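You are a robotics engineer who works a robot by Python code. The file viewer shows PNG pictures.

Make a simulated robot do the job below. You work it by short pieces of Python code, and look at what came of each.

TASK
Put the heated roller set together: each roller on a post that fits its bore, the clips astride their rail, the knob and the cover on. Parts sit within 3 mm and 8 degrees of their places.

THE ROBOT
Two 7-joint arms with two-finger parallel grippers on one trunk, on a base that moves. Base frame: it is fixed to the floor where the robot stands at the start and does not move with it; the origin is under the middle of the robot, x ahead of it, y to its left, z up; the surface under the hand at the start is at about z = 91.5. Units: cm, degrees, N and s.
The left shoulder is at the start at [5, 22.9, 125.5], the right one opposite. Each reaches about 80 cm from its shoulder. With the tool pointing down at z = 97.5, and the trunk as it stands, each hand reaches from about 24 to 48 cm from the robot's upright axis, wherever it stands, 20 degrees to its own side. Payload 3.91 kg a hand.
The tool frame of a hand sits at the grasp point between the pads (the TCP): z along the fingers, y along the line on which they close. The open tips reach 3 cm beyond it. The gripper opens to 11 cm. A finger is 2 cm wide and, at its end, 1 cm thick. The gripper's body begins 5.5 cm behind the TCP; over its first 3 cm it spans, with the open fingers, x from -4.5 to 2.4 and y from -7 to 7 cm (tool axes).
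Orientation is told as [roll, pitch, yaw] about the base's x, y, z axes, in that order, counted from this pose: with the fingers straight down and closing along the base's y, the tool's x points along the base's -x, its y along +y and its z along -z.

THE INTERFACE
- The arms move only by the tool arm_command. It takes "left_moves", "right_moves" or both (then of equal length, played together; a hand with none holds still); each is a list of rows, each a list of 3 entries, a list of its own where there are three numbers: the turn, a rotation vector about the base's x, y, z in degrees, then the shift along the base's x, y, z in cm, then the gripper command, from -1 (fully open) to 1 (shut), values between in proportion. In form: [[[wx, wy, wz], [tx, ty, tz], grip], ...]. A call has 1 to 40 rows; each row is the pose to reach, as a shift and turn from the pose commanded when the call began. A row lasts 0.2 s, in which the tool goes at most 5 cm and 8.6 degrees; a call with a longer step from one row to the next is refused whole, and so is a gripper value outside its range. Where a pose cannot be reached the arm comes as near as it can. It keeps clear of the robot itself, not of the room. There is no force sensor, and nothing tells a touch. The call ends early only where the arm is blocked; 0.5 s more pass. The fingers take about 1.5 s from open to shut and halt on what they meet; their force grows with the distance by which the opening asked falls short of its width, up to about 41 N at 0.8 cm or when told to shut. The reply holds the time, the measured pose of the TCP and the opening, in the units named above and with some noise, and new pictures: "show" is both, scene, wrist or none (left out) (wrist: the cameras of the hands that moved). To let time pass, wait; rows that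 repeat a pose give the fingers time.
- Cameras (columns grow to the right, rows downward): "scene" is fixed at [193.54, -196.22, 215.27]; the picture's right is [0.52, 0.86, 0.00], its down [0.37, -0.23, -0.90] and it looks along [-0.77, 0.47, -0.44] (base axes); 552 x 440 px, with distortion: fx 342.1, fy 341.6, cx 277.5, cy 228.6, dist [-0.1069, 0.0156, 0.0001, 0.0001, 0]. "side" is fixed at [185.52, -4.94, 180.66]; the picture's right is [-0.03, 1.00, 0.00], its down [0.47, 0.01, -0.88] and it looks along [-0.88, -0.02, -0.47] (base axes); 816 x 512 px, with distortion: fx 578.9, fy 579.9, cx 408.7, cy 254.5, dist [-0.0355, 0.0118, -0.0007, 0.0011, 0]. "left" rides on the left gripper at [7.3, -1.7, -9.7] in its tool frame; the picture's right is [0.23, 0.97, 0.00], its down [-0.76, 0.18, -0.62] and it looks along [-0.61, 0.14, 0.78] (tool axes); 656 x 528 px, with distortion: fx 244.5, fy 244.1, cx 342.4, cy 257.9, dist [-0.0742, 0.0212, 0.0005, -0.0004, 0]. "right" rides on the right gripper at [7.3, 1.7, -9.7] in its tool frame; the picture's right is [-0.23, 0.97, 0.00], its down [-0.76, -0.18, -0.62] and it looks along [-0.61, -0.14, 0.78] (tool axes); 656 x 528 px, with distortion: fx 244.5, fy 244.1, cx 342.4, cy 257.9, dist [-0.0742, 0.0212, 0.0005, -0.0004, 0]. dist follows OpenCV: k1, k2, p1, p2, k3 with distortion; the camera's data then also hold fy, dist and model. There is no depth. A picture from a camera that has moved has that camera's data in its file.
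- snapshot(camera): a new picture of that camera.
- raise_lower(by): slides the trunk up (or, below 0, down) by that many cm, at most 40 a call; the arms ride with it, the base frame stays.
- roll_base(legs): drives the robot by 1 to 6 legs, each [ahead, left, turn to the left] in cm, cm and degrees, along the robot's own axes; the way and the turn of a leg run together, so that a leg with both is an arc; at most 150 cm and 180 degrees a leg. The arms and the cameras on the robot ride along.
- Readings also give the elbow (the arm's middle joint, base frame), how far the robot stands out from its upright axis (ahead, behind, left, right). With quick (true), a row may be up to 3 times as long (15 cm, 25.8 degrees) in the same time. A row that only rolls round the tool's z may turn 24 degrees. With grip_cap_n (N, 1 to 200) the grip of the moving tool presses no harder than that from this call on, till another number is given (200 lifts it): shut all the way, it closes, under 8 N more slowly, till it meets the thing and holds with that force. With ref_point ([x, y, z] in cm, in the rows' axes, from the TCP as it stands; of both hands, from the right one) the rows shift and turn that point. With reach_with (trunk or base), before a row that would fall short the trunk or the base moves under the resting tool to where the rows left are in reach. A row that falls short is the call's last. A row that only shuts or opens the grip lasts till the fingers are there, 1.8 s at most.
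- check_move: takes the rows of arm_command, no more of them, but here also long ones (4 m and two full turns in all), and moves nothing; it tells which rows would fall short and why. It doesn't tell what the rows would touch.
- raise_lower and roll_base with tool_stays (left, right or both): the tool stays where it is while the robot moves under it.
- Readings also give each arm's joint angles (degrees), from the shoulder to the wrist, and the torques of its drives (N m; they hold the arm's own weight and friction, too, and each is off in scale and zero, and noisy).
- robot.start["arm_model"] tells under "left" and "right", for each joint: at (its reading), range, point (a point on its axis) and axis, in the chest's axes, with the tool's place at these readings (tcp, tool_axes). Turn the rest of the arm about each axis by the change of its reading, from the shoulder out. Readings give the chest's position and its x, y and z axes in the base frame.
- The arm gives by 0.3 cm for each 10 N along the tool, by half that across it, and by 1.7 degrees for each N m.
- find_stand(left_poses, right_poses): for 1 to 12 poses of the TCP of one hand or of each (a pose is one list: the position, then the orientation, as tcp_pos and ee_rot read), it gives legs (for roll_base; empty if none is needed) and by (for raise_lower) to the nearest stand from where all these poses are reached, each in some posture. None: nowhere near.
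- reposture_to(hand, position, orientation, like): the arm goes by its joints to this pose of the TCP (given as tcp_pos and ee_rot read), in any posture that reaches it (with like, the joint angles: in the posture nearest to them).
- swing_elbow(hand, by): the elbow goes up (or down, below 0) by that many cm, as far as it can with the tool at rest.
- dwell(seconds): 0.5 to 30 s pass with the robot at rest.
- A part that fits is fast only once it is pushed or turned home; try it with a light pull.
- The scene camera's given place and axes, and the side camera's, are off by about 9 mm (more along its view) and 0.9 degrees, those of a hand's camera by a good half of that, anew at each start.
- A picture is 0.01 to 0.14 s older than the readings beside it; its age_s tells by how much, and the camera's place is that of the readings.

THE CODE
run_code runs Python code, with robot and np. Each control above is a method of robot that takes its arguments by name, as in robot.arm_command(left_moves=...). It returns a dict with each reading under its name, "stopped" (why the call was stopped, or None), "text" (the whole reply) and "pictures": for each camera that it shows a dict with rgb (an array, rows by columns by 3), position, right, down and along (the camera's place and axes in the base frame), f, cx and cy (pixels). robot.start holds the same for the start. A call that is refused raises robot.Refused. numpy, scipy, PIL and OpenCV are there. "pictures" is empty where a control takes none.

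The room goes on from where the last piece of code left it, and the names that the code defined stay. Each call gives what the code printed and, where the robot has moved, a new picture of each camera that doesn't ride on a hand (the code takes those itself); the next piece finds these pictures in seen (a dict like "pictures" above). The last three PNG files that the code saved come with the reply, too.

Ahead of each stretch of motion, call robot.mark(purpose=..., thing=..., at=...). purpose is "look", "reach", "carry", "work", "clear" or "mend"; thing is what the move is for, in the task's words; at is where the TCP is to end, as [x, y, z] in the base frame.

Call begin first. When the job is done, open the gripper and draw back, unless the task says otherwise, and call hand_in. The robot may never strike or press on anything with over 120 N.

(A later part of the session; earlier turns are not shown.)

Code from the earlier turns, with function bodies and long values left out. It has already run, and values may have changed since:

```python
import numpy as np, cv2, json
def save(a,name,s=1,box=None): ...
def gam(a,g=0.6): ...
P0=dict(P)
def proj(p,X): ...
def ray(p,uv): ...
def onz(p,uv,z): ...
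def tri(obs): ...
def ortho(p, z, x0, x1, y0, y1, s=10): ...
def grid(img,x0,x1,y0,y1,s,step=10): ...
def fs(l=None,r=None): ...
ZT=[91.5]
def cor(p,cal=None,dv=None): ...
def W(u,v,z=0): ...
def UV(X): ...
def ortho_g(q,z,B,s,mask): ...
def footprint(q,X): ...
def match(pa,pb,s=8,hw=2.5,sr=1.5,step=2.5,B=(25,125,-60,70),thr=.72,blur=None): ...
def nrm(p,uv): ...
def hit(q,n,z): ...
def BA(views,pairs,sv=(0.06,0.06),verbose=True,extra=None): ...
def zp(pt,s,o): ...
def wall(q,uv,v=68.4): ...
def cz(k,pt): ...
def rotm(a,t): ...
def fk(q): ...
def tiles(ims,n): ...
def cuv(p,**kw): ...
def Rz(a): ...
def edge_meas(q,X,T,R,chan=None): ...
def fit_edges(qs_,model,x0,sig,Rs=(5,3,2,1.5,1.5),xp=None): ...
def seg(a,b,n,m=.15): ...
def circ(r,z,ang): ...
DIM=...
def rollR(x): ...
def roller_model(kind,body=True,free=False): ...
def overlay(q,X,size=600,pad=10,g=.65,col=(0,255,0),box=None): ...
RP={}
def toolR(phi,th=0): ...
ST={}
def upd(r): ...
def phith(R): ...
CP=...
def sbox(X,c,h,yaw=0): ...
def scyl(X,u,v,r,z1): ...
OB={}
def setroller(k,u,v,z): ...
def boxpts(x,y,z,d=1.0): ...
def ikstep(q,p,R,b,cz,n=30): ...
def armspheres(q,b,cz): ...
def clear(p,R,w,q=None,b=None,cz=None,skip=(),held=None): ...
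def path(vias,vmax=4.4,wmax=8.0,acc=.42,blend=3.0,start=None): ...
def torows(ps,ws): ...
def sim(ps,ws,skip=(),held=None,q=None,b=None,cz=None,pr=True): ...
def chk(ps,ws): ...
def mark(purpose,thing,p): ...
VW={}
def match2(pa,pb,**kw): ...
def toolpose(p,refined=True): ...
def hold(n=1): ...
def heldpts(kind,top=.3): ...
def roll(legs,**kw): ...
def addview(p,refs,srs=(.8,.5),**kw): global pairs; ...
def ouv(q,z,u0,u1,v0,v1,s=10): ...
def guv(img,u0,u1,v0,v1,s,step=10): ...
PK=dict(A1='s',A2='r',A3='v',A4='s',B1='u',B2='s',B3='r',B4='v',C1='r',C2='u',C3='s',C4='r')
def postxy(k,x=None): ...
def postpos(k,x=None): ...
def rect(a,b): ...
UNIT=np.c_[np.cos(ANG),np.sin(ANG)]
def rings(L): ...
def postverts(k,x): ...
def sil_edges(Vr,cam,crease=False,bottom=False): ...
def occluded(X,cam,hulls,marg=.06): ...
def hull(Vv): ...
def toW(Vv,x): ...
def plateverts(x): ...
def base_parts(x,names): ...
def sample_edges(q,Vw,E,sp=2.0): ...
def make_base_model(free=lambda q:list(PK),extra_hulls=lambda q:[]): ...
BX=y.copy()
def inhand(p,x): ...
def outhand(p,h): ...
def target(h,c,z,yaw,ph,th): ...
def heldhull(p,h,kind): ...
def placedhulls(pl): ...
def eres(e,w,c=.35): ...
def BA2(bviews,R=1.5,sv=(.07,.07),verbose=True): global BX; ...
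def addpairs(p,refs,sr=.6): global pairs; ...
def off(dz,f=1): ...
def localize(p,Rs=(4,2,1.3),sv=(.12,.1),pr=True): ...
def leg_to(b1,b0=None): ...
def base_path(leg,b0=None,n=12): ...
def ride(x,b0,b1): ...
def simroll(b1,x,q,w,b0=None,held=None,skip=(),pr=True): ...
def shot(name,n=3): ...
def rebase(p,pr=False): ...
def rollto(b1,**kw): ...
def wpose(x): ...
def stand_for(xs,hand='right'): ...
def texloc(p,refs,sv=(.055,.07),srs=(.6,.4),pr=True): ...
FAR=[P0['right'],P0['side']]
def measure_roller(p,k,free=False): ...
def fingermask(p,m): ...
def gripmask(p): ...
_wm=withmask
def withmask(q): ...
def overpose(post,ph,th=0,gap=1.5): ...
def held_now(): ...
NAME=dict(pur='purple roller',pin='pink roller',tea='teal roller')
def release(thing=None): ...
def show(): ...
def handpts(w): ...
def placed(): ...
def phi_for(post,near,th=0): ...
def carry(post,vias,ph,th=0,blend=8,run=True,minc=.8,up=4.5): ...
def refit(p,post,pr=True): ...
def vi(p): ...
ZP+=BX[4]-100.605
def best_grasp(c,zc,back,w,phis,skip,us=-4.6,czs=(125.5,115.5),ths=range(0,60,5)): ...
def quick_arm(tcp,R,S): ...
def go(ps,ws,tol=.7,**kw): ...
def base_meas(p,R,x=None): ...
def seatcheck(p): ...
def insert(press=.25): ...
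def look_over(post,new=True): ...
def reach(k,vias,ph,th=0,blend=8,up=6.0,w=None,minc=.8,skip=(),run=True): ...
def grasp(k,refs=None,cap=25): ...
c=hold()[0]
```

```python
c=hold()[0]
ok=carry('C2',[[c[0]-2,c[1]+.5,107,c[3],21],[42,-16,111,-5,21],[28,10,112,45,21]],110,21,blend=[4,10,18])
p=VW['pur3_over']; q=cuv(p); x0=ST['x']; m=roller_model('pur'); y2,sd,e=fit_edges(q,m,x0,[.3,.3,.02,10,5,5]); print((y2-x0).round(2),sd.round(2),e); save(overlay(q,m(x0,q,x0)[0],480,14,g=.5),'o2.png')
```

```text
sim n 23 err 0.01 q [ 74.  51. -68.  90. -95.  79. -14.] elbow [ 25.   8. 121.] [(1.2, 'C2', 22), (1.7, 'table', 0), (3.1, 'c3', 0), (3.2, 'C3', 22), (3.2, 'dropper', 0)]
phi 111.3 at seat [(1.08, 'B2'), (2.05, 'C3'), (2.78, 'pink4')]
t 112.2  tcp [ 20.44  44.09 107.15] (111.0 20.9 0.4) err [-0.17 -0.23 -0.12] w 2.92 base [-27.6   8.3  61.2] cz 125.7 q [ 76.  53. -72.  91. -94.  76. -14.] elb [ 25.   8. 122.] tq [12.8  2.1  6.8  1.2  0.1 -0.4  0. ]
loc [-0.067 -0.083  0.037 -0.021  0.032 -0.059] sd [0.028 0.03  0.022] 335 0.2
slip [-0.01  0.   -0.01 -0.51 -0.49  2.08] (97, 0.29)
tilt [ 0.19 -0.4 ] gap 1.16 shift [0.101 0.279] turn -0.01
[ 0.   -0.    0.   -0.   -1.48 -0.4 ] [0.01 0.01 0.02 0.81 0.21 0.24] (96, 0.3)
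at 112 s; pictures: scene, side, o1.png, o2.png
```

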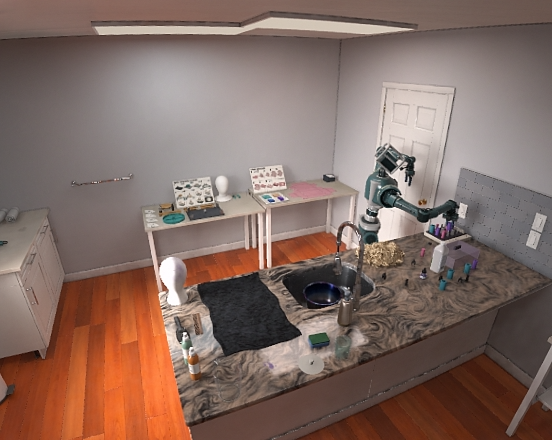

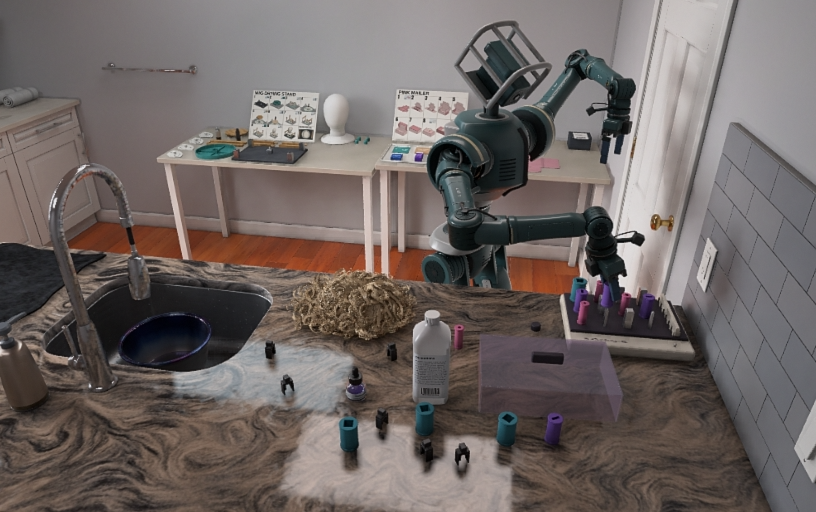

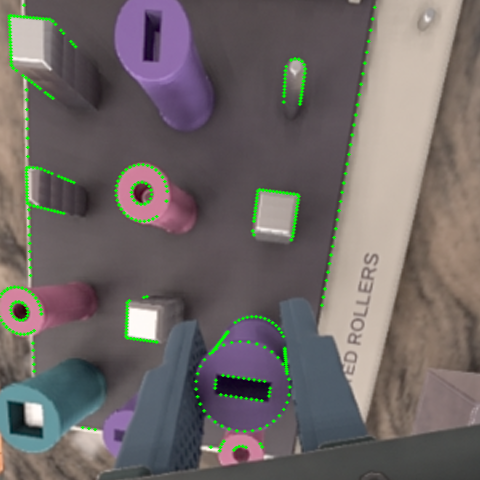

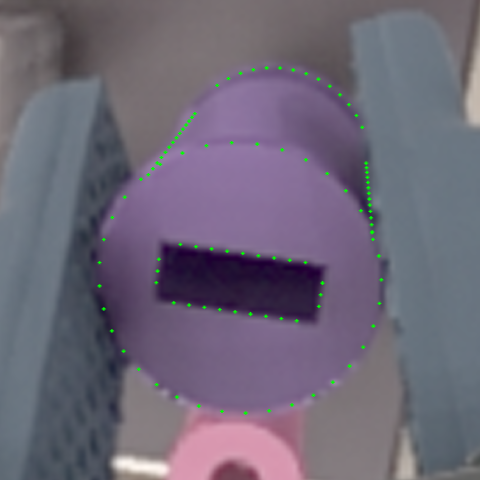

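```python
def nudge(gap=.55):
    x0=ST['x']; c0=hold()[0]; dz=gap-(x0[2]-6-BX[4]); d=ST['d']
    go(np.array([c0+[d[0]*.6,d[1]*.6,dz*.5,ST['dy']*.6,0],c0+[d[0],d[1],dz,ST['dy'],0]]),0)
    H0=ST['H0']; ST['H']=H0; look_over(ST['post'])
def insert(press=.25):
    k=ST['k']; kind=k[:3]; post=ST['post']; x0=ST['x']; d=ST['d']; c0=hold()[0]; gap=x0[2]-6-BX[4]; tot=x0[2]-6-ZP+press
    dy=ST['dy']; rel=(x0[:2]-c0[:2]); d=d-(Rz(dy)[:2,:2]@rel-rel); dt=.6*(postpos(post)-x0[:2]-ST['d'])
    zs=([gap*.3,gap-.5] if gap>.8 else [gap*.2])+[gap-.2,gap+.15,gap+.6,gap+1.5,gap+2.7,gap+3.8,tot-.5,tot]
    ps=np.array([c0+np.r_[d+dt*np.clip((z-gap)/4,0,1),-z,dy,0] for z in zs]); ok=go(ps,0)
    p=shot(k+'_home',2); p['held']=(ST['H'],kind); XL=localize(p); return seatcheck(p)
nudge()
if np.linalg.norm(ST['d'])<.2: insert()
```

```text
t 113.0  tcp [ 20.73  44.38 106.64] (111.0 20.9 0.4) err [0.15 0.09 0.11] w 2.92 base [-27.6   8.3  61.2] cz 125.7 q [ 76.  52. -72.  90. -94.  76. -14.] elb [ 25.   8. 122.] tq [13.   1.8  7.4  1.7  0.  -0.3 -0. ]
loc [-0.042 -0.053  0.024 -0.047 -0.027 -0.058] sd [0.027 0.03  0.022] 335 0.24
slip [-0.01  0.   -0.01 -0.57 -0.46  2.02] (97, 0.4)
tilt [ 0.18 -0.36] gap 0.64 shift [-0.078 -0.043] turn 0.12
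t 115.2  tcp [ 20.56  44.36 101.1 ] (111.0 20.7 0.3) err [-0.04  0.06  0.22] w 2.92 base [-27.6   8.2  61.2] cz 125.7 q [ 70.  52. -74.  88. -97.  70. -16.] elb [ 25.   8. 119.] tq [11.2  1.8  5.6  1.5  0.2 -0.3  0. ]
loc [-0.01  -0.024  0.068 -0.036 -0.049 -0.041] sd [0.018 0.021 0.015] 344 0.31
slip [-0.    0.02  0.05 -0.16  0.29  0.05] (92, 0.39) | top-post [-0.06  0.04] z 101.79 (seat 101.72) tilt [ 0.5 -0.2]
SEATED
at 115 s; pictures: scene, side, o1.png, o2.png
```

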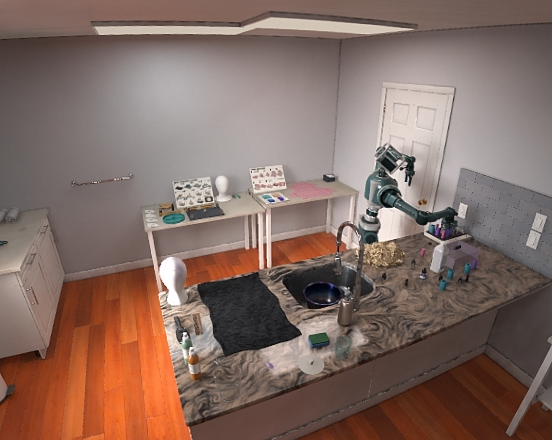

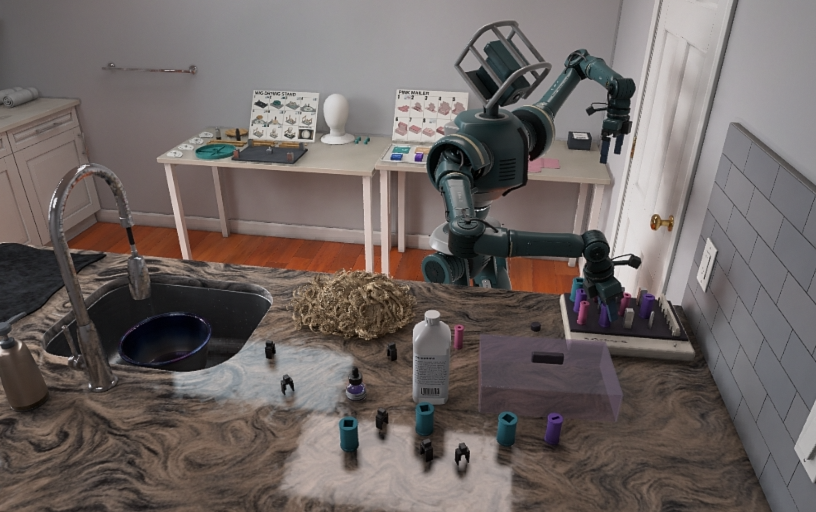

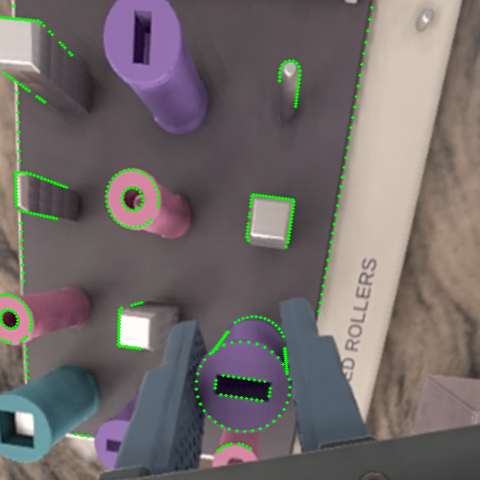

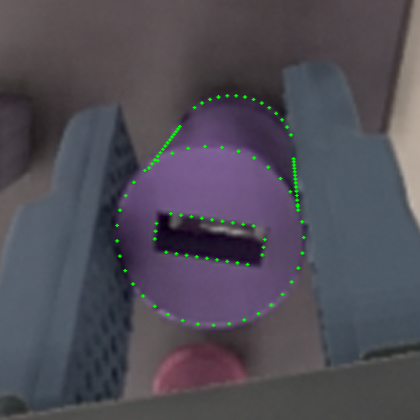

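```python
OB['cover']=lambda X:np.minimum(sbox(X,[42.7,28.6,95],[9.7,15,4.1],-3.6),sbox(X,[42.7,28.6,97],[1,3.5,4.3],-3.6))
placed(); release(); c=hold()[0]
if reach('teal4',[[c[0],c[1]-1,108.5,c[3],21],[45,26,110,40,27]],16,29,blend=[3,12]):
    grasp('teal4',refs=[P0['side']])
```

```text
t 115.8  tcp [ 20.51  44.59 100.95] (111.5 20.8 0.4) err [-0.09  0.29 -0.08] w 3.95 base [-27.6   8.3  61.2] cz 125.7 q [ 70.  52. -74.  88. -97.  70. -16.] elb [ 24.   8. 119.] tq [13.   2.8  7.   2.   0.1 -0.4  0. ]
sim n 16 err 0.01 q [  71.   66.  -72.   45. -109.   59.   27.] elbow [ 26.   0. 122.] [(0.4, 'pur3', 0), (1.2, 'B2', 0), (2.2, 'teal4', 15), (2.3, 'C3', 0), (2.9, 'pur2', 0)]
t 119.5  tcp [ 58.91  20.19 102.17] (15.9 28.7 -0.0) err [-0.08  0.21 -0.21] w 6.02 base [-27.6   8.3  61.2] cz 125.8 q [  70.   66.  -69.   43. -109.   59.   26.] elb [ 25.   1. 121.] tq [11.4  6.3  4.6  1.5 -0.2 -0.5  0.1]
tex [-0.03 -0.05  0.02] sd [0.02 0.02 0.02] 223 0.23
teal4 [ 60.391  20.413  97.477 -34.305] [1.83 1.77 1.86 1.86 6.  ] (72, 0.13)
sim n 5 err 0.01 q [  67.   56.  -68.   27. -106.   52.   17.] elbow [ 25.   5. 119.] [(1.7, 'cover', 4), (2.1, 'table', 4), (3.9, 'pur4', 3), (5.5, 'bottle', 1), (5.5, 'c6', 3)]
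t 122.1  tcp [60.48 20.41 96.91] (16.1 29.2 0.1) err [ 0.09 -0.    0.16] w 3.73 base [-27.6   8.3  61.2] cz 125.8 q [  67.   56.  -68.   25. -106.   51.   16.] elb [ 25.   6. 119.] tq [10.6  5.6  3.5  0.9  0.  -0.4 -0.1]
tex [-0.07  0.04  0.01] sd [0.01 0.01 0.01] 626 0.15
teal4 [ 60.387  20.385  97.514 -34.36 ] [1.83 1.77 1.86 1.86 6.  ] (71, 0.23)
in hand [ 0.306  0.028 -0.506]
at 122 s; pictures: scene, side, o0.png
```

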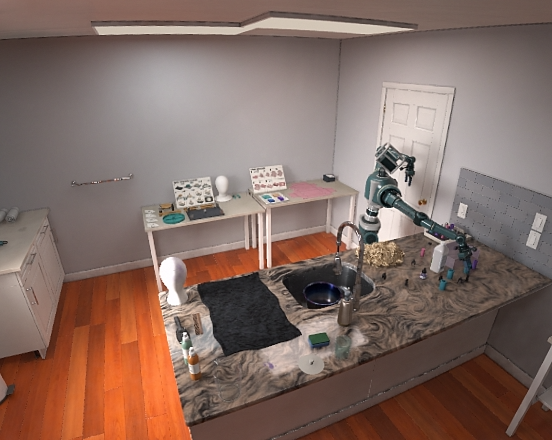

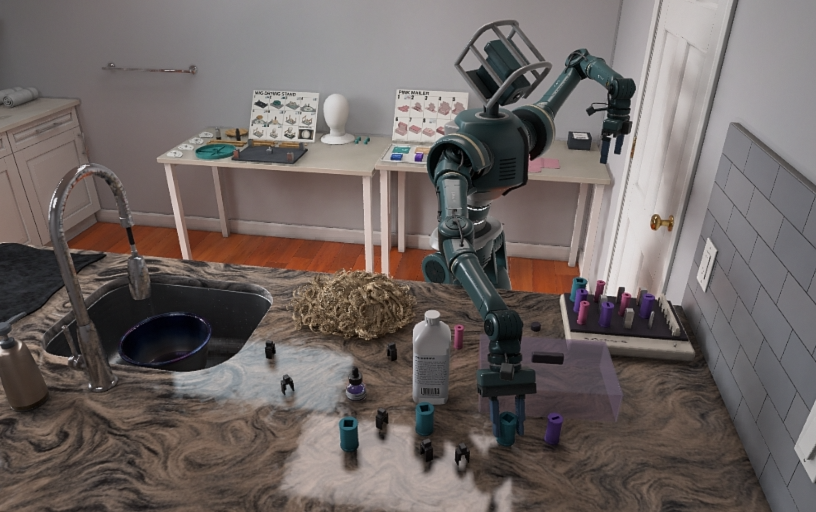

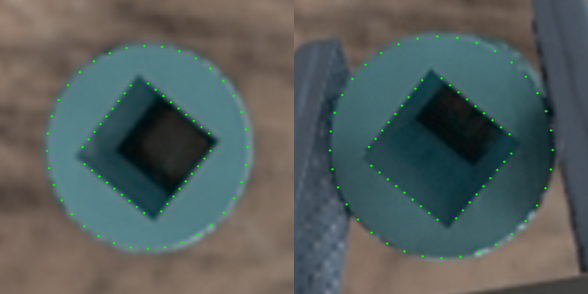

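```python
def finish():
    if not ST['fine']: print('look first'); return False
    if np.linalg.norm(ST['d'])>.24:
        nudge()
        if np.linalg.norm(ST['d'])>.2: return False
    return insert()
c=hold()[0]
if carry('B2',[[c[0]-1.5,c[1],110,c[3],29],[35,34,112,35,29]],52,29,blend=[5,15]): finish()
```

```text
sim n 18 err 0.01 q [  76.   46.  -76.  110. -125.   87.   70.] elbow [ 24.  11. 121.] [(1.4, 'B2', 17), (1.7, 'table', 0), (2.4, 'pur2', 17), (2.4, 'pur3', 17), (2.6, 'cover', 0)]
phi 52.0 at seat [(0.16, 'pur3'), (0.91, 'pink3'), (0.92, 'pink2')]
t 126.0  tcp [ 15.1   44.16 107.13] (51.6 28.8 0.2) err [ 0.07  0.03 -0.15] w 3.73 base [-27.6   8.3  61.2] cz 125.8 q [  75.   47.  -76.  110. -126.   87.   70.] elb [ 24.  10. 121.] tq [12.6  2.   7.   1.2 -0.4 -0.2  0. ]
loc [ 0.02  -0.072 -0.021  0.005 -0.073  0.026] sd [0.032 0.032 0.022] 293 0.18
slip [ 0.01  0.   -0.   -0.08  0.92 -0.28] (70, 0.31)
tilt [-0.24  0.16] gap 1.11 shift [-0.124  0.099] turn 0.22
t 128.3  tcp [ 14.98  44.23 101.07] (51.6 28.9 0.1) err [-0.05  0.09  0.19] w 3.73 base [-27.6   8.3  61.2] cz 125.8 q [  69.   47.  -79.  108. -132.   81.   72.] elb [ 23.  10. 118.] tq [10.9  0.3  6.2  2.6  0.2 -0.4 -0.1]
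loc [-0.073 -0.092 -0.005 -0.003 -0.129  0.077] sd [0.022 0.02  0.015] 352 0.21
slip [0.02 0.   0.06 0.16 0.25 0.21] (72, 0.21) | top-post [-0.02 -0.  ] z 101.75 (seat 101.72) tilt [0.1 0.3]
SEATED
at 128 s; pictures: scene, side, o1.png, o2.png
```

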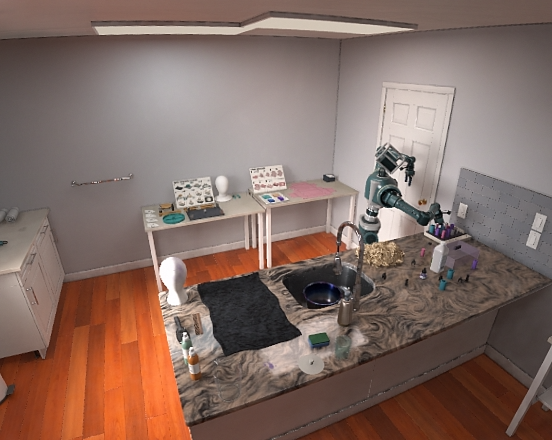

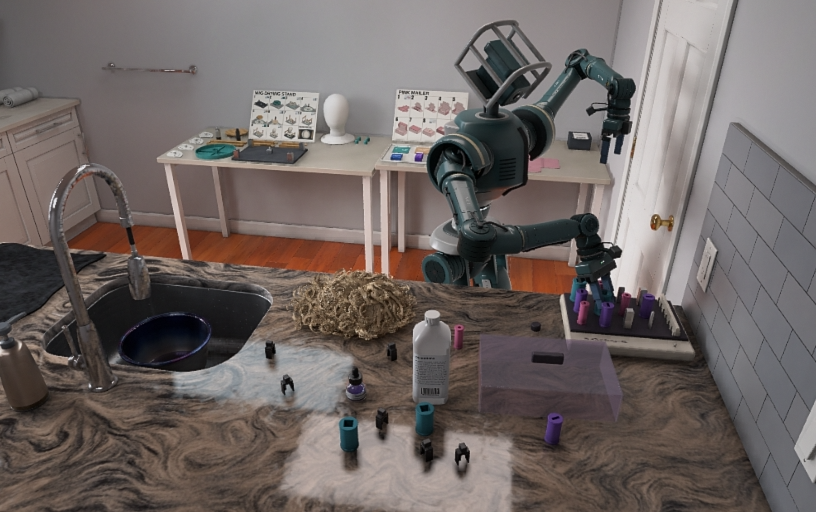

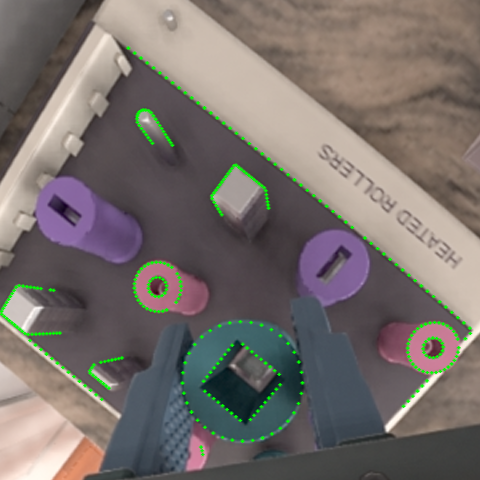

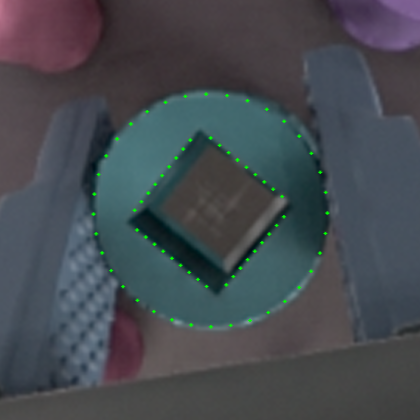

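```python
def gpose(c,ph,th):
    R=toolR(ph,th); top=np.r_[c[:2],ZT[0]+6]
    return np.r_[top-R@([0,0,-.3] if th<12 else [.3,0,.3]),ph,th]
def reach(k,vias,ph,th=0,blend=8,up=6.0,w=None,minc=.8,skip=(),run=True):
    x=RP[k]; w=2*DIM[k[:3]]['r']+2.4 if w is None else w
    R=toolR(ph,th); end=gpose(x,ph,th); end[:3]+=(np.array([0,0,1.])-R[:,2])/2*up
    ps=path(list(vias)+[end],blend=blend); rise=ps[:,2]-(ZP+6); i0=int(np.argmax(rise>4)) if (rise>4).any() else 0
    ws=np.interp(np.arange(len(ps)),[i0,min(len(ps)-1,i0+6)],[ST['cw'],w])
    q,e,best=sim(ps,ws,skip=skip); t=chk(ps,ws)
    if 'every row' not in t or min(v[0] for kk,v in best.items() if v[1]>1 and kk!=ST['k'])<minc or not run: print('not run:',t); return False
    mark('reach',NAME[k[:3]],gpose(x,ph,th))
    if not go(ps,ws): return False
    shot(k+'_pre'); return True
def grasp(k,refs=None,cap=25):
    refs=FAR if refs is None else refs; ph,th=ST['ph'],ST['th']
    p=VW[k+'_pre']; texloc(p,refs); rebase(p); y,im1=measure_roller(p,k)
    if np.linalg.norm(y[:2]-RP[k][:2])>.6: print('far from expected'); save(im1,'o1.png'); return False
    RP[k][:4]=y[:4]; w=2*DIM[k[:3]]['r']
    ps=path([gpose(y,ph,th)],vmax=2.5); ws=np.linspace(ST['cw'],w+1.5,len(ps)); _,_,best=sim(ps,ws,skip=(k,)); t=chk(ps,ws)
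    if min(v[0] for v in best.values())<.3 or 'every row' not in t: print('not run',t); return False
    if not go(np.vstack([ps,ps[-1]]),np.r_[ws,0],grip_cap_n=cap): return False
    g=shot(k+'_grip'); texloc(g,[p]+refs); y,im2=measure_roller(g,k); rebase(g)
    ST['H']=inhand(g,y); ST['k']=k; ST['y']=y; print('in hand',ST['H'][0].round(3)); save(np.hstack([im1,im2]),'o0.png',.6); del OB[k]; return True
placed(); ST['wo']=ST['w']+.75; release(); c=hold()[0]
ps=path([[c[0]-.5,c[1]-.7,107,c[3],29],[24,36,109,42,27]],blend=3); q,e,best=sim(ps,ST['cw'])
b1=np.array([-27.8,17.3,65.]); y=simroll(b1,ps[-1],q,4.5)
go(ps,ST['cw']); mark('reach','purple roller',gpose(RP['pur4'],18,23)); rollto(b1)
if not ST['r']['stopped'] and reach('pur4',[],18,24): grasp('pur4',refs=[P0['side'],VW['teal4_pre']])
```

```text
t 128.8  tcp [ 14.92  44.07 101.09] (52.2 28.8 0.2) err [-0.11 -0.07  0.06] w 4.53 base [-27.6   8.3  61.2] cz 125.8 q [  69.   47.  -79.  109. -132.   81.   72.] elb [ 23.  10. 118.] tq [12.   2.5  6.4  2.  -0.5 -0.1 -0. ]
sim n 6 err 0.0 q [  75.   64.  -71.  114. -119.   86.   67.] elbow [ 26.   2. 122.] [(0.4, 'pur3', 0), (0.4, 'teal4', 0), (1.2, 'pink2', 0), (1.5, 'pink3', 0), (1.8, 'pur2', 0)]
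roll: body u max -6.3 left arm v max 65.1 hand ends [ 21.9  48.4 109.   45.8  27. ] [(4.1, 'pink4'), (4.2, 'pur3'), (5.2, 'C3'), (5.8, 'pink2')]
t 130.4  tcp [ 24.01  35.88 109.27] (42.1 26.7 0.0) err [ 0.01 -0.12  0.27] w 4.53 base [-27.6   8.3  61.2] cz 125.7 q [  75.   65.  -71.  114. -118.   86.   66.] elb [ 25.   1. 123.] tq [10.4  2.1  6.9  1.  -0.4 -0.1  0. ]
t 132.0  tcp [ 21.83  48.27 109.35] (45.8 26.9 0.2) err [0. 0. 0.] w 4.53 base [-28.   17.5  65.2] cz 125.8 q [  75.   65.  -71.  114. -118.   87.   66.] elb [ 26.  14. 122.] tq [10.7  2.9  6.7  0.8 -0.3 -0.1  0. ]
sim n 11 err 0.01 q [  70.   74.  -71.   49. -104.   64.   24.] elbow [ 26.   9. 123.] [(1.8, 'cover', 8), (3.1, 'pur4', 10), (5.2, 'C3', 0), (5.6, 'pur3', 0), (6.8, 'C4', 0)]
t 134.6  tcp [ 57.27  29.34 103.52] (18.1 23.7 0.2) err [0.03 0.04 0.17] w 5.25 base [-28.1  17.5  65.2] cz 125.8 q [  70.   73.  -69.   47. -104.   65.   23.] elb [ 26.  10. 123.] tq [ 9.1  6.1  5.5  1.2 -0.2 -0.5  0. ]
tex [-0.02  0.02 -0.08] sd [0.01 0.01 0.01] 874 0.15
pur4 [ 58.797  29.825  97.472 -60.697] [1.43  1.378 1.666 0.625 6.   ] (59, 0.15)
sim n 5 err 0.02 q [  64.   67.  -70.   37. -101.   57.   19.] elbow [ 25.  13. 120.] [(1.7, 'cover', 4), (2.9, 'table', 4), (14.2, 'bottle', 4), (15.0, 'c6', 4), (18.1, 'pink1', 4)]
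t 136.9  tcp [58.37 29.71 97.5 ] (18.2 23.7 0.2) err [-0.05  0.01 -0.1 ] w 2.93 base [-28.1  17.5  65.2] cz 125.8 q [  64.   66.  -69.   35. -101.   57.   17.] elb [ 25.  13. 120.] tq [ 9.9  7.4  3.9  0.8 -0.1 -0.4  0. ]
tex [-0.09 -0.06  0.04] sd [0.01 0.01 0.  ] 1166 0.16
pur4 [ 58.825  29.792  97.498 -60.451] [1.43  1.378 1.666 0.625 6.176] (95, 0.3)
in hand [0.475 0.049 0.238]
at 137 s; pictures: scene, side, o0.png
```

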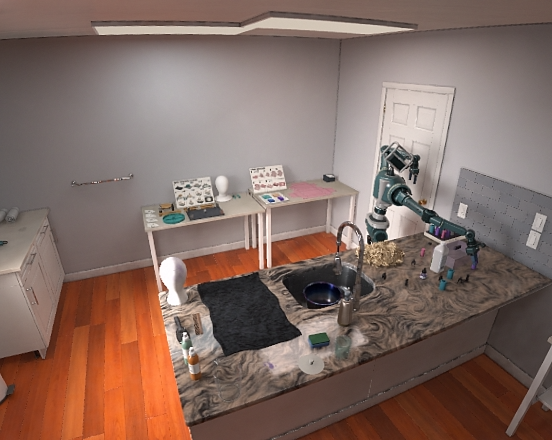

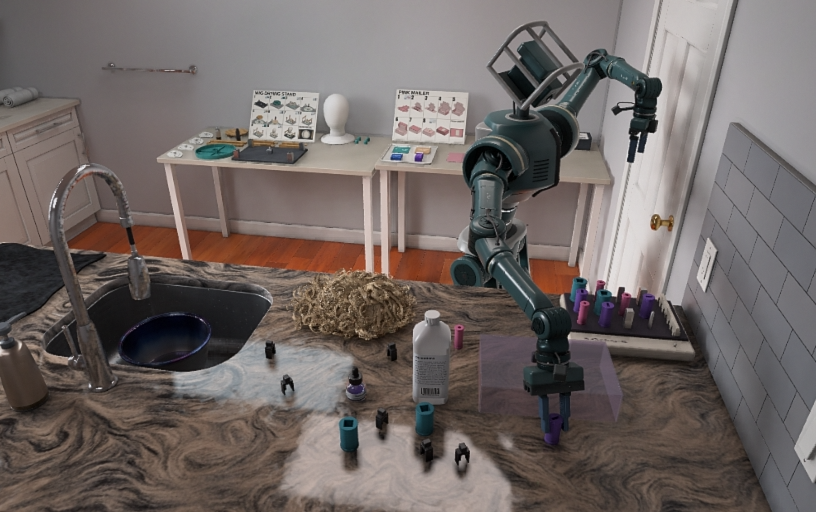

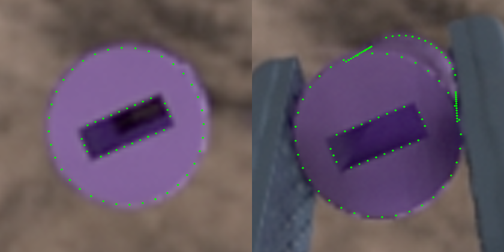

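```python
c=hold()[0]
if carry('A3',[[c[0]-1.5,c[1],110.5,c[3],24],[32,43,112,6,24]],-10,24,blend=[5,15]): finish()
```

```text
sim n 18 err 0.02 q [  84.   37.  -84.  108. -108.  113.  142.] elbow [ 21.  29. 123.] [(1.2, 'A3', 17), (1.7, 'table', 0), (3.1, 'pink2', 17), (3.1, 'pink3', 17), (3.2, 'A4', 17)]
phi -9.8 at seat [(0.96, 'A4'), (1.11, 'pink3'), (2.9, 'pink2')]
t 140.8  tcp [  8.9   49.67 107.84] (-9.6 23.8 0.1) err [ 0.08 -0.04 -0.05] w 2.94 base [-28.   17.5  65.2] cz 125.4 q [ 101.   37. -104.  108.  -98.  100.  144.] elb [ 21.  29. 130.] tq [12.8  0.   6.7  0.2 -0.2  0.4  0.1]
loc [ 0.027 -0.104 -0.065 -0.019 -0.017 -0.062] sd [0.035 0.034 0.025] 242 0.15
slip [-0.01  0.01  0.   -0.18  0.09 -0.4 ] (93, 0.24)
tilt [-0.06  0.01] gap 1.17 shift [-0.091  0.143] turn 0.01
t 143.1  tcp [  8.78  49.71 101.71] (-9.6 24.1 0.0) err [-0.05  0.01  0.22] w 2.94 base [-28.   17.5  65.2] cz 125.4 q [  94.   35. -107.  106. -104.   95.  146.] elb [ 21.  29. 127.] tq [12.3 -0.7  6.5  0.6 -0.1 -0.6 -0. ]
loc [-0.019 -0.044  0.039 -0.011 -0.106 -0.008] sd [0.023 0.022 0.013] 276 0.17
slip [ 0.02 -0.04  0.07  0.48 -1.22  0.48] (99, 0.29) | top-post [-0.02 -0.02] z 101.77 (seat 101.72) tilt [-1.2  0.4]
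SEATED
at 143 s; pictures: scene, side, o1.png, o2.png
```

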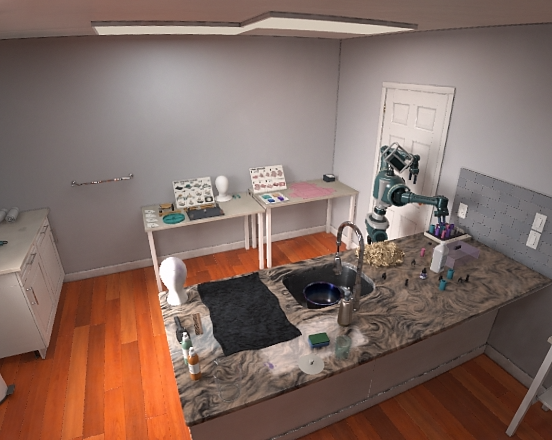

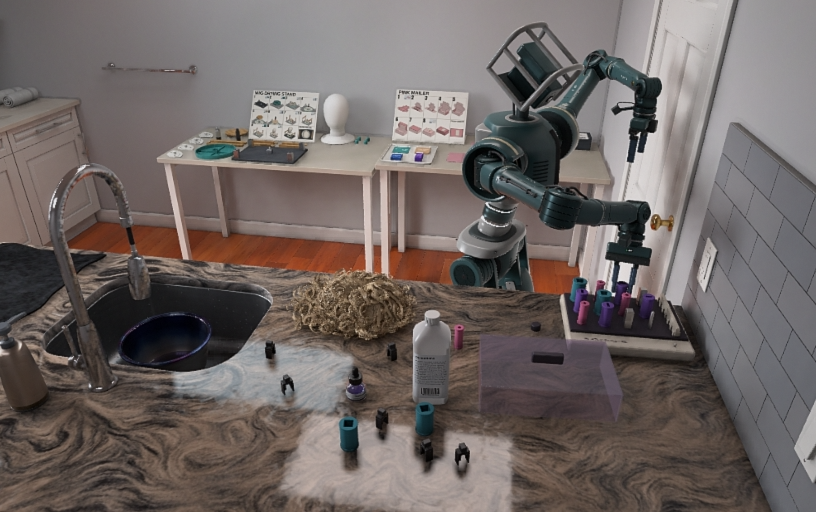

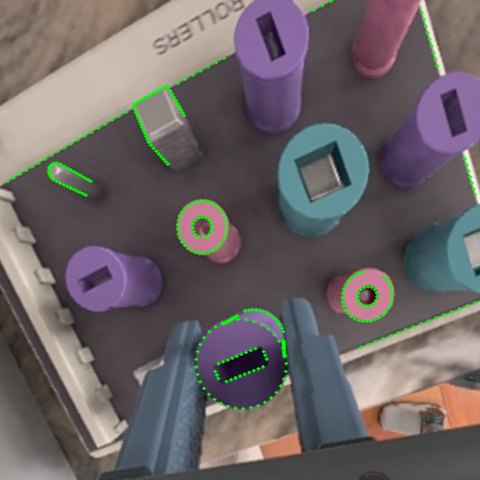

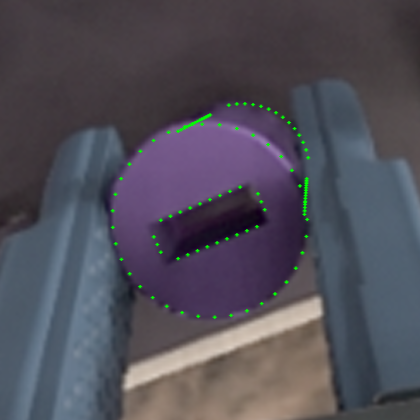

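```python
def withmask(q):
    if 'st' not in q: return _wm(q)
    m=np.ones(q['rgb'].shape[:2],np.uint8); cv2.fillPoly(m,[np.array([(0,440),(110,395),(150,320),(532,264),(560,280),(600,330),(656,380),(656,528),(0,528)])],0)
    p=[v for v in VW.values() if v['st'] is q['st']][0]; q['mask']=fingermask(p,m); return q
placed(); release(); c=hold()[0]
if reach('pink1',[[c[0]-.5,c[1],108.5,c[3],24],[27,17,108,50,5]],62,0,blend=[3,10]) and grasp('pink1',refs=FAR+[VW['pur1_pre']]):
    c=hold()[0]
    if carry('C4',[[c[0],c[1],110,c[3],0],[24,35,111,78,0]],88,0,blend=[5,15]): finish()
```

```text
t 143.8  tcp [  8.71  49.83 101.64] (-9.6 24.1 0.0) err [-0.11  0.13 -0.  ] w 3.91 base [-28.1  17.5  65.2] cz 125.4 q [  94.   35. -107.  106. -104.   95.  147.] elb [ 21.  29. 127.] tq [13.4  0.8  6.4  0.6 -0.2  0.4 -0. ]
sim n 15 err 0.01 q [ 103.  130. -101.  114.  -98.   93.  -11.] elbow [ 10. -14. 121.] [(0.5, 'pur4', 0), (1.4, 'A4', 0), (1.4, 'pink3', 0), (3.0, 'pink1', 14), (3.0, 'pink2', 0)]
t 147.2  tcp [ 30.69   7.82 103.21] (62.3 -0.2 -0.1) err [-0.08 -0.02  0.06] w 4.57 base [-28.1  17.5  65.2] cz 125.9 q [ 102.  129. -102.  114.  -98.   92.  -11.] elb [ 10. -14. 122.] tq [-1.4 -1.7  6.9  1.8 -0.  -0.   0. ]
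tex [ 0.02 -0.11  0.05] sd [0.01 0.02 0.01] 465 0.27
pink1 [30.777  7.933 97.467 -2.917] [1.095 1.035 0.86  0.86  6.179] (92, 0.24)
sim n 5 err 0.01 q [ 104.  129. -113.  112. -103.   82.  -11.] elbow [ 11. -14. 121.] [(2.6, 'table', 4), (5.2, 'cover', 4), (9.9, 'bottle', 4), (12.2, 'c1', 4), (12.5, 'wig', 4)]
t 149.7  tcp [30.64  8.12 97.25] (62.2 -0.4 0.0) err [-0.14  0.19  0.1 ] w 2.19 base [-28.1  17.5  65.2] cz 125.7 q [ 103.  128. -113.  112. -102.   82.  -10.] elb [ 10. -14. 121.] tq [-1.  -2.   6.5  1.5  0.1 -0.  -0. ]
tex [-0.02 -0.08  0.07] sd [0.01 0.01 0.01] 657 0.2
pink1 [30.673  7.978 97.467 -2.917] [1.095 1.035 0.86  0.86  6.102] (87, 0.25)
in hand [-0.089  0.021 -0.207]
sim n 17 err 0.0 q [ 95.  44. -96.  77. -86.  88.  11.] elbow [ 23.  26. 128.] [(1.2, 'C4', 16), (1.7, 'table', 0), (3.2, 'pur1', 16), (3.2, 'wall', 15), (3.4, 'pur3', 11)]
phi 88 at seat [(1.09, 'pur1'), (3.24, 'wall'), (3.57, 'rail')]
t 153.4  tcp [ 20.18  55.39 107.57] (88.1 -0.1 0.4) err [-0.18 -0.14 -0.09] w 2.18 base [-28.1  17.5  65.2] cz 125.8 q [ 91.  44. -90.  77. -90.  91.  11.] elb [ 22.  26. 126.] tq [15.1  1.2  6.7  0.8 -0.1 -0.1  0. ]
loc [-0.023 -0.049  0.023 -0.073 -0.056 -0.042] sd [0.037 0.036 0.028] 260 0.24
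slip [ 0.    0.    0.    0.    0.28 -0.26] (90, 0.25)
tilt [ 0.09 -0.47] gap 1.24 shift [0.102 0.145] turn 0
t 155.7  tcp [ 20.31  55.54 101.35] (88.2 -0.4 0.1) err [-0.03  0.01  0.09] w 2.18 base [-28.   17.5  65.2] cz 125.6 q [ 85.  43. -91.  75. -93.  85.  10.] elb [ 22.  26. 123.] tq [13.1  0.1  5.7 -0.2 -0.4 -0.8  0. ]
loc [-0.104 -0.115  0.008 -0.08  -0.025 -0.04 ] sd [0.034 0.028 0.029] 198 0.37
slip [ 0.    0.    0.   -0.    0.28 -0.03] (89, 0.24) | top-post [-0.12 -0.05] z 101.54 (seat 101.72) tilt [ 0.2 -0.3]
CHECK
at 156 s; pictures: scene, side, o0.png, o1.png, o2.png
```

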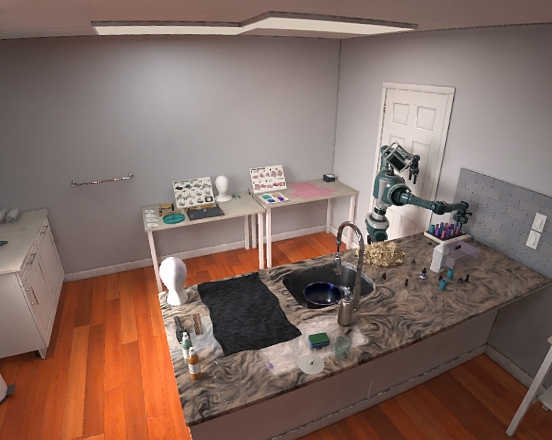

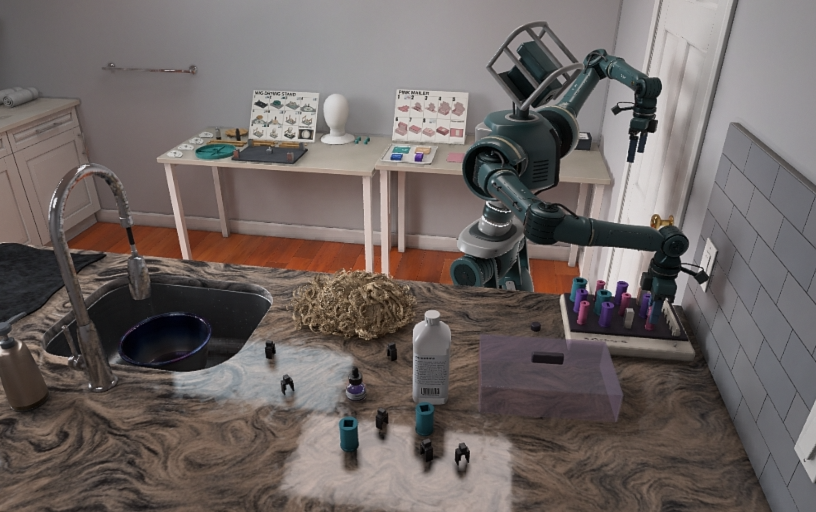

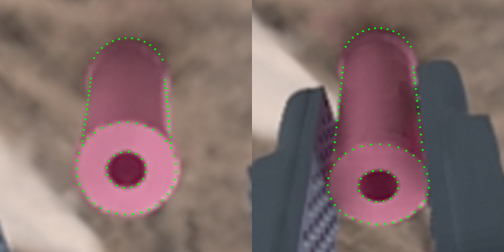

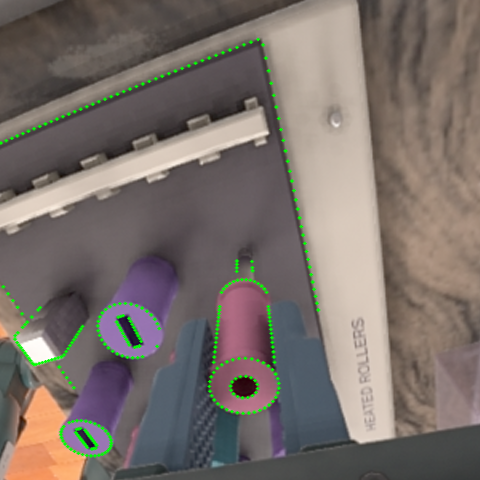

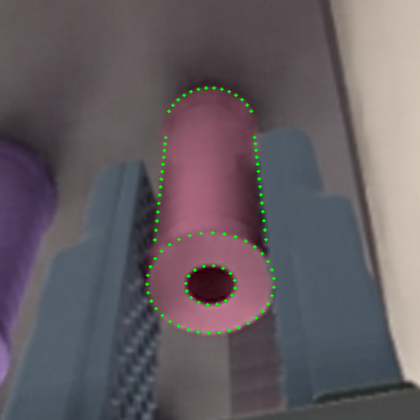

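```python
placed()
def bortho(p,z,a0,a1,b0,b1,s):
    q=cuv(p); a=a1-(np.arange(int((a1-a0)*s))+.5)/s; b=b0+(np.arange(int((b1-b0)*s))+.5)/s
    A,Bq=np.meshgrid(a,b); X=toW(np.c_[A.ravel(),Bq.ravel(),np.full(A.size,z)],BX); uv=proj(q,X).astype(np.float32).reshape(A.shape+(2,))
    im=gam(cv2.remap(q['f32'],uv[...,0],uv[...,1],cv2.INTER_CUBIC).clip(0,255),.9).copy()
    for aa in np.arange(np.ceil(a0),a1):
        cv2.putText(im,'%g'%aa,(int((a1-aa)*s)-6,11),0,.4,(255,255,0),1)
        for bb in np.arange(np.ceil(b0),b1): cv2.circle(im,(int((a1-aa)*s),int((bb-b0)*s)),1,(0,255,0),-1)
    for bb in np.arange(np.ceil(b0),b1): cv2.putText(im,'%g'%bb,(1,int((bb-b0)*s)+4),0,.4,(255,255,0),1)
    return im
save(np.vstack([bortho(VW[n],98.3,-10,13,20,25.6,55) for n in('pur1_over','pink1_over','pink1_home')]),'o1.png')
ims=[]
for n,k in(('pink3_pre','c2'),('pink2_pre','c1'),('pink2_grip','c1'),('pur3_pre','c3'),('teal4_pre','c6'),('teal4_grip','c6')):
    q=cuv(VW[n]); c=proj(q,[[CP[k][0],CP[k][1],93.6]])[0]; ims.append(overlay(q,np.array([[CP[k][0],CP[k][1],95.6]]),400,box=(c[0],c[1],62),g=.45))
save(tiles(ims,3),'o2.png')
```

```text
at 156 s; pictures: o1.png, o2.png
```

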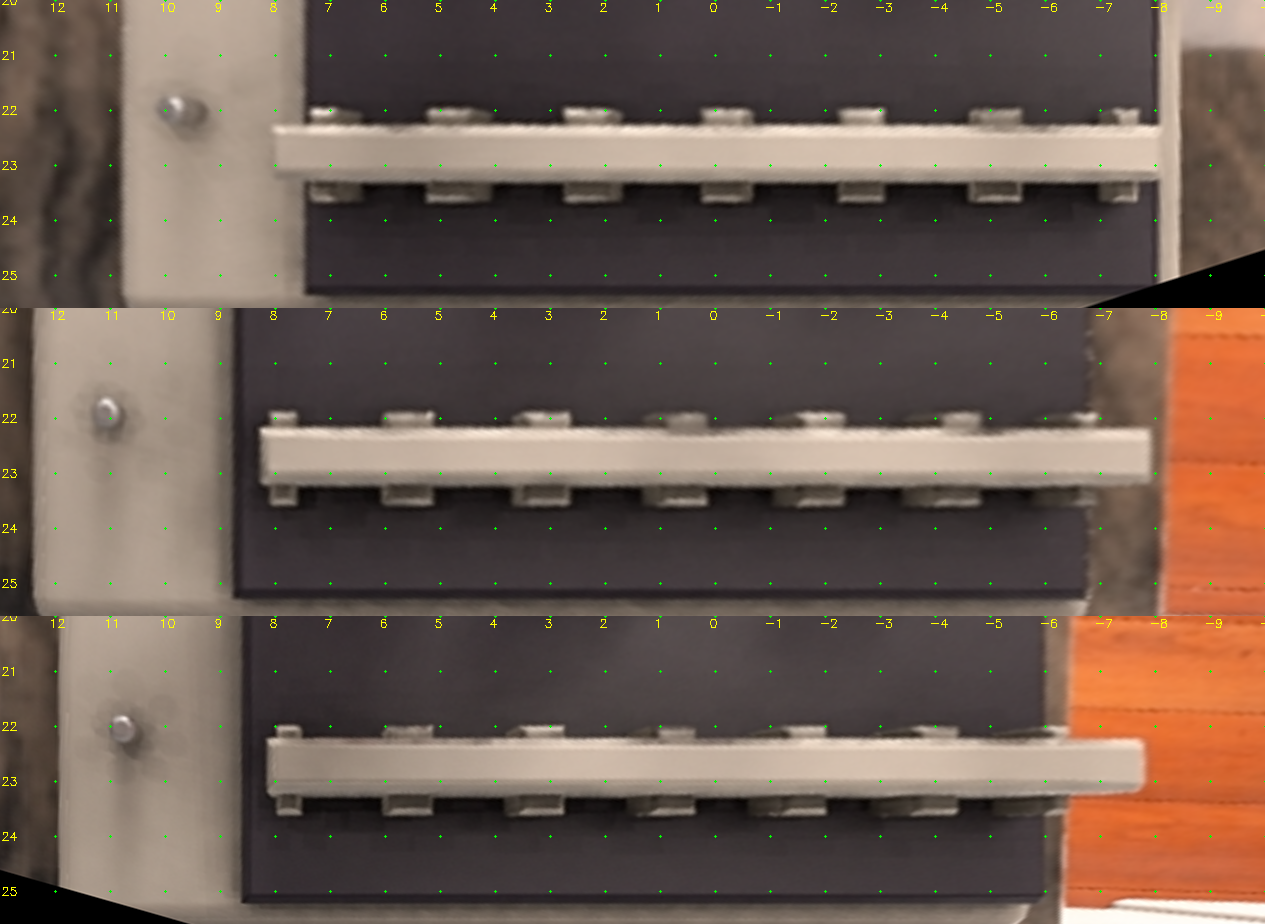

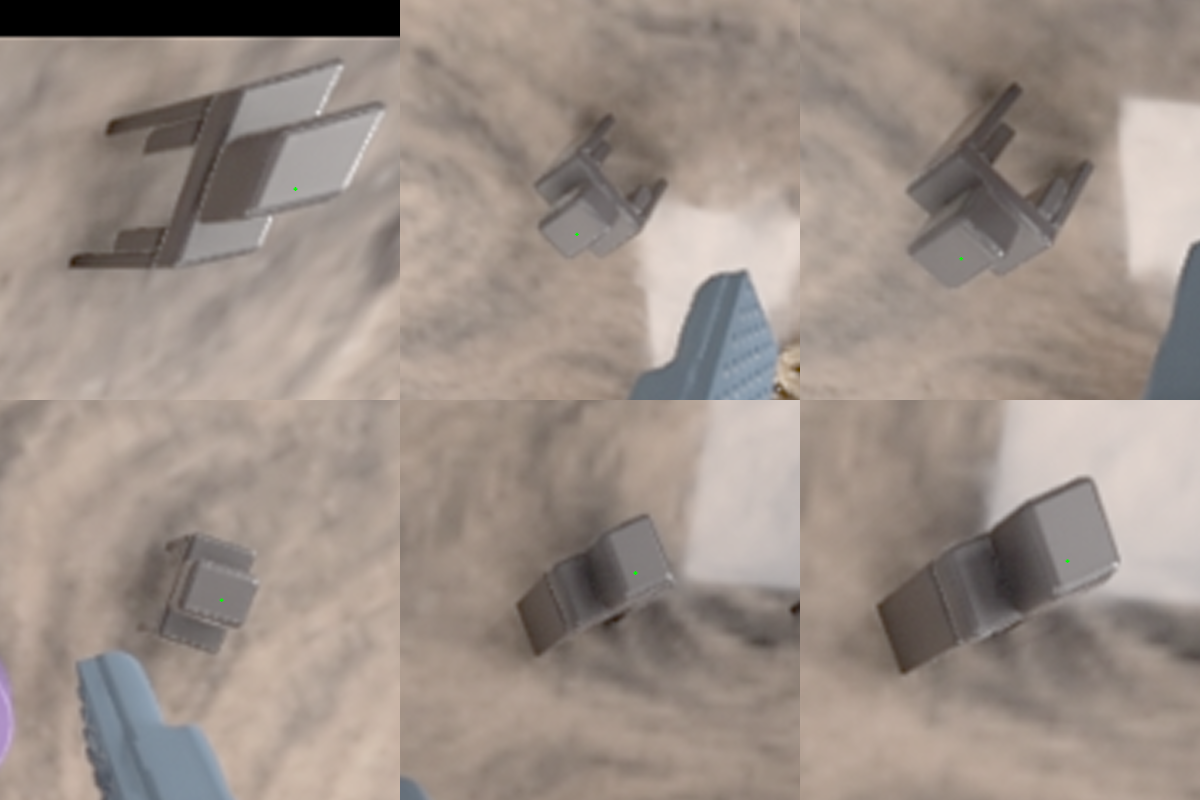

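```python
OB['rail']=lambda X:sbox(X,np.r_[toW(np.array([0,22.75,0]),BX)[:2],95],[8,.85,3.3],BX[2])
c=hold()[0]; b1=np.array([-27.7,3.5,70.])
p1=path([[c[0],c[1],108,c[3],0],[25,36,117,60,12],[27,20,120,35,25]],blend=[3,10]); q,_,_=sim(p1,3.2)
y=simroll(b1,p1[-1],q,3.2); y[2]-=8; cz=ST['c'][2]-8
g=gpose(RP['teal2'],-8,47); R=toolR(-8,47); pre=g.copy(); pre[:3]+=(np.array([0,0,1.])-R[:,2])*3
p2=path([[42,-9,109,-4,42],pre,g],start=y,blend=[10,1]); q2,_,_=sim(p2,6,q=q,b=b1,cz=cz,skip=('teal2',))
h=(R.T@(np.r_[RP['teal2'][:2],ZT[0]+6]-g[:3]),R.T@Rz(10)); hp=rings([(UNIT[::2]*1.83,z) for z in np.linspace(-6,0,5)]).reshape(-1,3)@h[1].T+h[0]
for post,ph in(('C3',73.5),('A4',73.5),('C3',-16.5)):
    tg=target(h,postpos(post),ZP+6,0,ph,47)
    p3=path([g+[-3,0,10,0,0],[36,-8,112,0,47],[24,25,113,ph*.7,47],tg+[0,0,9,0,0],tg],start=g,blend=[4,10,15,3]); print(post,ph); sim(p3,4.5,q=q2,b=b1,cz=cz,held=hp,skip=('teal2',post,'base'))
```

```text
sim n 12 err 0.0 q [107. 117. -74. 132. -92. 101.  42.] elbow [ 16. -10. 122.] [(0.5, 'pink1', 0), (1.5, 'pur1', 0), (3.2, 'wall', 0), (4.0, 'C3', 0), (4.3, 'base', 0)]
roll: body u max -6.7 left arm v max 65.3 hand ends [ 26.9  10.6 120.   39.8  25. ] [(14.5, 'wig'), (18.1, 'cover'), (18.8, 'bottle'), (22.0, 'pink4')]
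sim n 14 err 0.01 q [ 118.  100. -126.   40. -109.   38.   32.] elbow [ 24. -13. 115.] [(2.5, 'bottle', 8), (2.7, 'c4', 13), (3.1, 'dropper', 8), (3.1, 'table', 13), (3.2, 'wig', 5)]
C3 73.5
sim n 26 err 0.01 q [  94.   60. -100.  102. -126.   49.   55.] elbow [ 26.   8. 118.] [(0.4, 'teal4', 25), (0.5, 'pink2', 25), (0.8, 'wig', 9), (0.9, 'pur3', 25), (1.6, 'table', 0)]
A4 73.5
sim n 28 err 0.01 q [  93.   42.  -99.  100. -133.   59.   70.] elbow [ 22.  17. 119.] [(0.6, 'pur1', 26), (0.8, 'wig', 9), (0.9, 'pur4', 27), (1.6, 'table', 0), (2.1, 'pink3', 27)]
C3 -16.5
sim n 26 err 14.75 q [-65. 146.  53.  69. -99.  97. 130.] elbow [ 19.  18. 128.] [(0.5, 'pink1', 25), (0.6, 'pur1', 25), (0.6, 'pur3', 24), (1.2, 'pink2', 25), (1.2, 'wig', 8)]
at 156 s; pictures: none, as the robot has not moved
```

```python
def trunk(by):
    r=robot.raise_lower(by=float(by)); upd(r); ST['cp']=ST['p'].copy(); show()
    if r['stopped']: print(r['text'][-200:])
    return not r['stopped']
release(); c=hold()[0]
p1=path([[c[0],c[1],108,c[3],0],[27,40,116,62,12],[32,27,120,35,28]],blend=[3,10]); q,_,best=sim(p1,3.2); y=simroll(b1,p1[-1],q,3.2)
mark('reach','teal roller',g)
if go(p1,np.interp(np.arange(len(p1)),[4,10],[ST['cw'],6.0])):
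    rollto(b1)
    if not ST['r']['stopped'] and trunk(-8):
        if reach('teal2',[[37,-9,110,-2,40]],-8,47,blend=[12],minc=1.5): p=VW['teal2_pre']; save(gam(p['f32'],.7),'o1.png',1.2,(0,0,656,320))
```

```text
t 156.4  tcp [ 20.51  55.66 101.27] (88.3 -0.4 0.1) err [ 0.17  0.13 -0.14] w 3.19 base [-28.1  17.5  65.2] cz 125.6 q [ 85.  42. -91.  75. -93.  85.  10.] elb [ 22.  26. 123.] tq [14.5  1.6  6.4  0.6 -0.  -0.   0. ]
sim n 12 err 0.02 q [ 104.  104.  -78.  122. -100.   94.   45.] elbow [ 20.  -5. 125.] [(0.5, 'pink1', 0), (1.5, 'pur1', 0), (3.2, 'wall', 0), (4.0, 'C3', 0), (4.3, 'base', 0)]
roll: body u max -6.7 left arm v max 65.3 hand ends [ 31.3  18.  120.   39.8  28. ] [(16.7, 'wig'), (17.3, 'cover'), (18.4, 'bottle'), (19.7, 'pink4')]
t 159.3  tcp [ 32.18  27.16 119.9 ] (34.8 27.9 0.0) err [ 0.18  0.16 -0.1 ] w 6.04 base [-28.1  17.5  65.2] cz 125.2 q [ 100.  103.  -75.  120. -100.   93.   45.] elb [ 21.  -5. 125.] tq [ 3.4 -1.8  6.2 -0.1 -0.3 -0.2  0.1]
t 160.9  tcp [ 31.43  18.41 119.86] (40.0 27.8 0.1) err [0. 0. 0.] w 6.04 base [-27.5   3.4  70.1] cz 125.3 q [ 100.  103.  -75.  120. -100.   93.   45.] elb [ 22. -15. 125.] tq [ 3.3 -1.3  5.9 -0.  -0.3 -0.4 -0. ]
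t 162.5  tcp [ 31.44  18.19 111.89] (40.0 27.9 0.1) err [0. 0. 0.] w 6.04 base [-27.5   3.4  70.1] cz 117.4 q [ 100.  103.  -76.  120. -100.   93.   45.] elb [ 22. -15. 117.] tq [ 2.8 -0.9  6.2 -0.1 -0.4 -0.4  0.1]
sim n 14 err 0.01 q [ 109.  107. -102.   55. -123.   51.   35.] elbow [ 22. -16. 115.] [(2.6, 'bottle', 11), (2.7, 'teal2', 13), (3.0, 'dropper', 9), (4.5, 'wig', 7), (5.2, 'c4', 11)]
t 165.7  tcp [ 64.73 -10.37 102.61] (-8.3 46.7 -0.2) err [0.04 0.09 0.13] w 6.04 base [-27.5   3.4  70.1] cz 117.4 q [ 106.  105. -101.   53. -121.   50.   35.] elb [ 22. -16. 115.] tq [ 0.8 -3.8  5.6  1.1 -0.4 -0.5  0. ]
at 166 s; pictures: scene, side, o1.png
```

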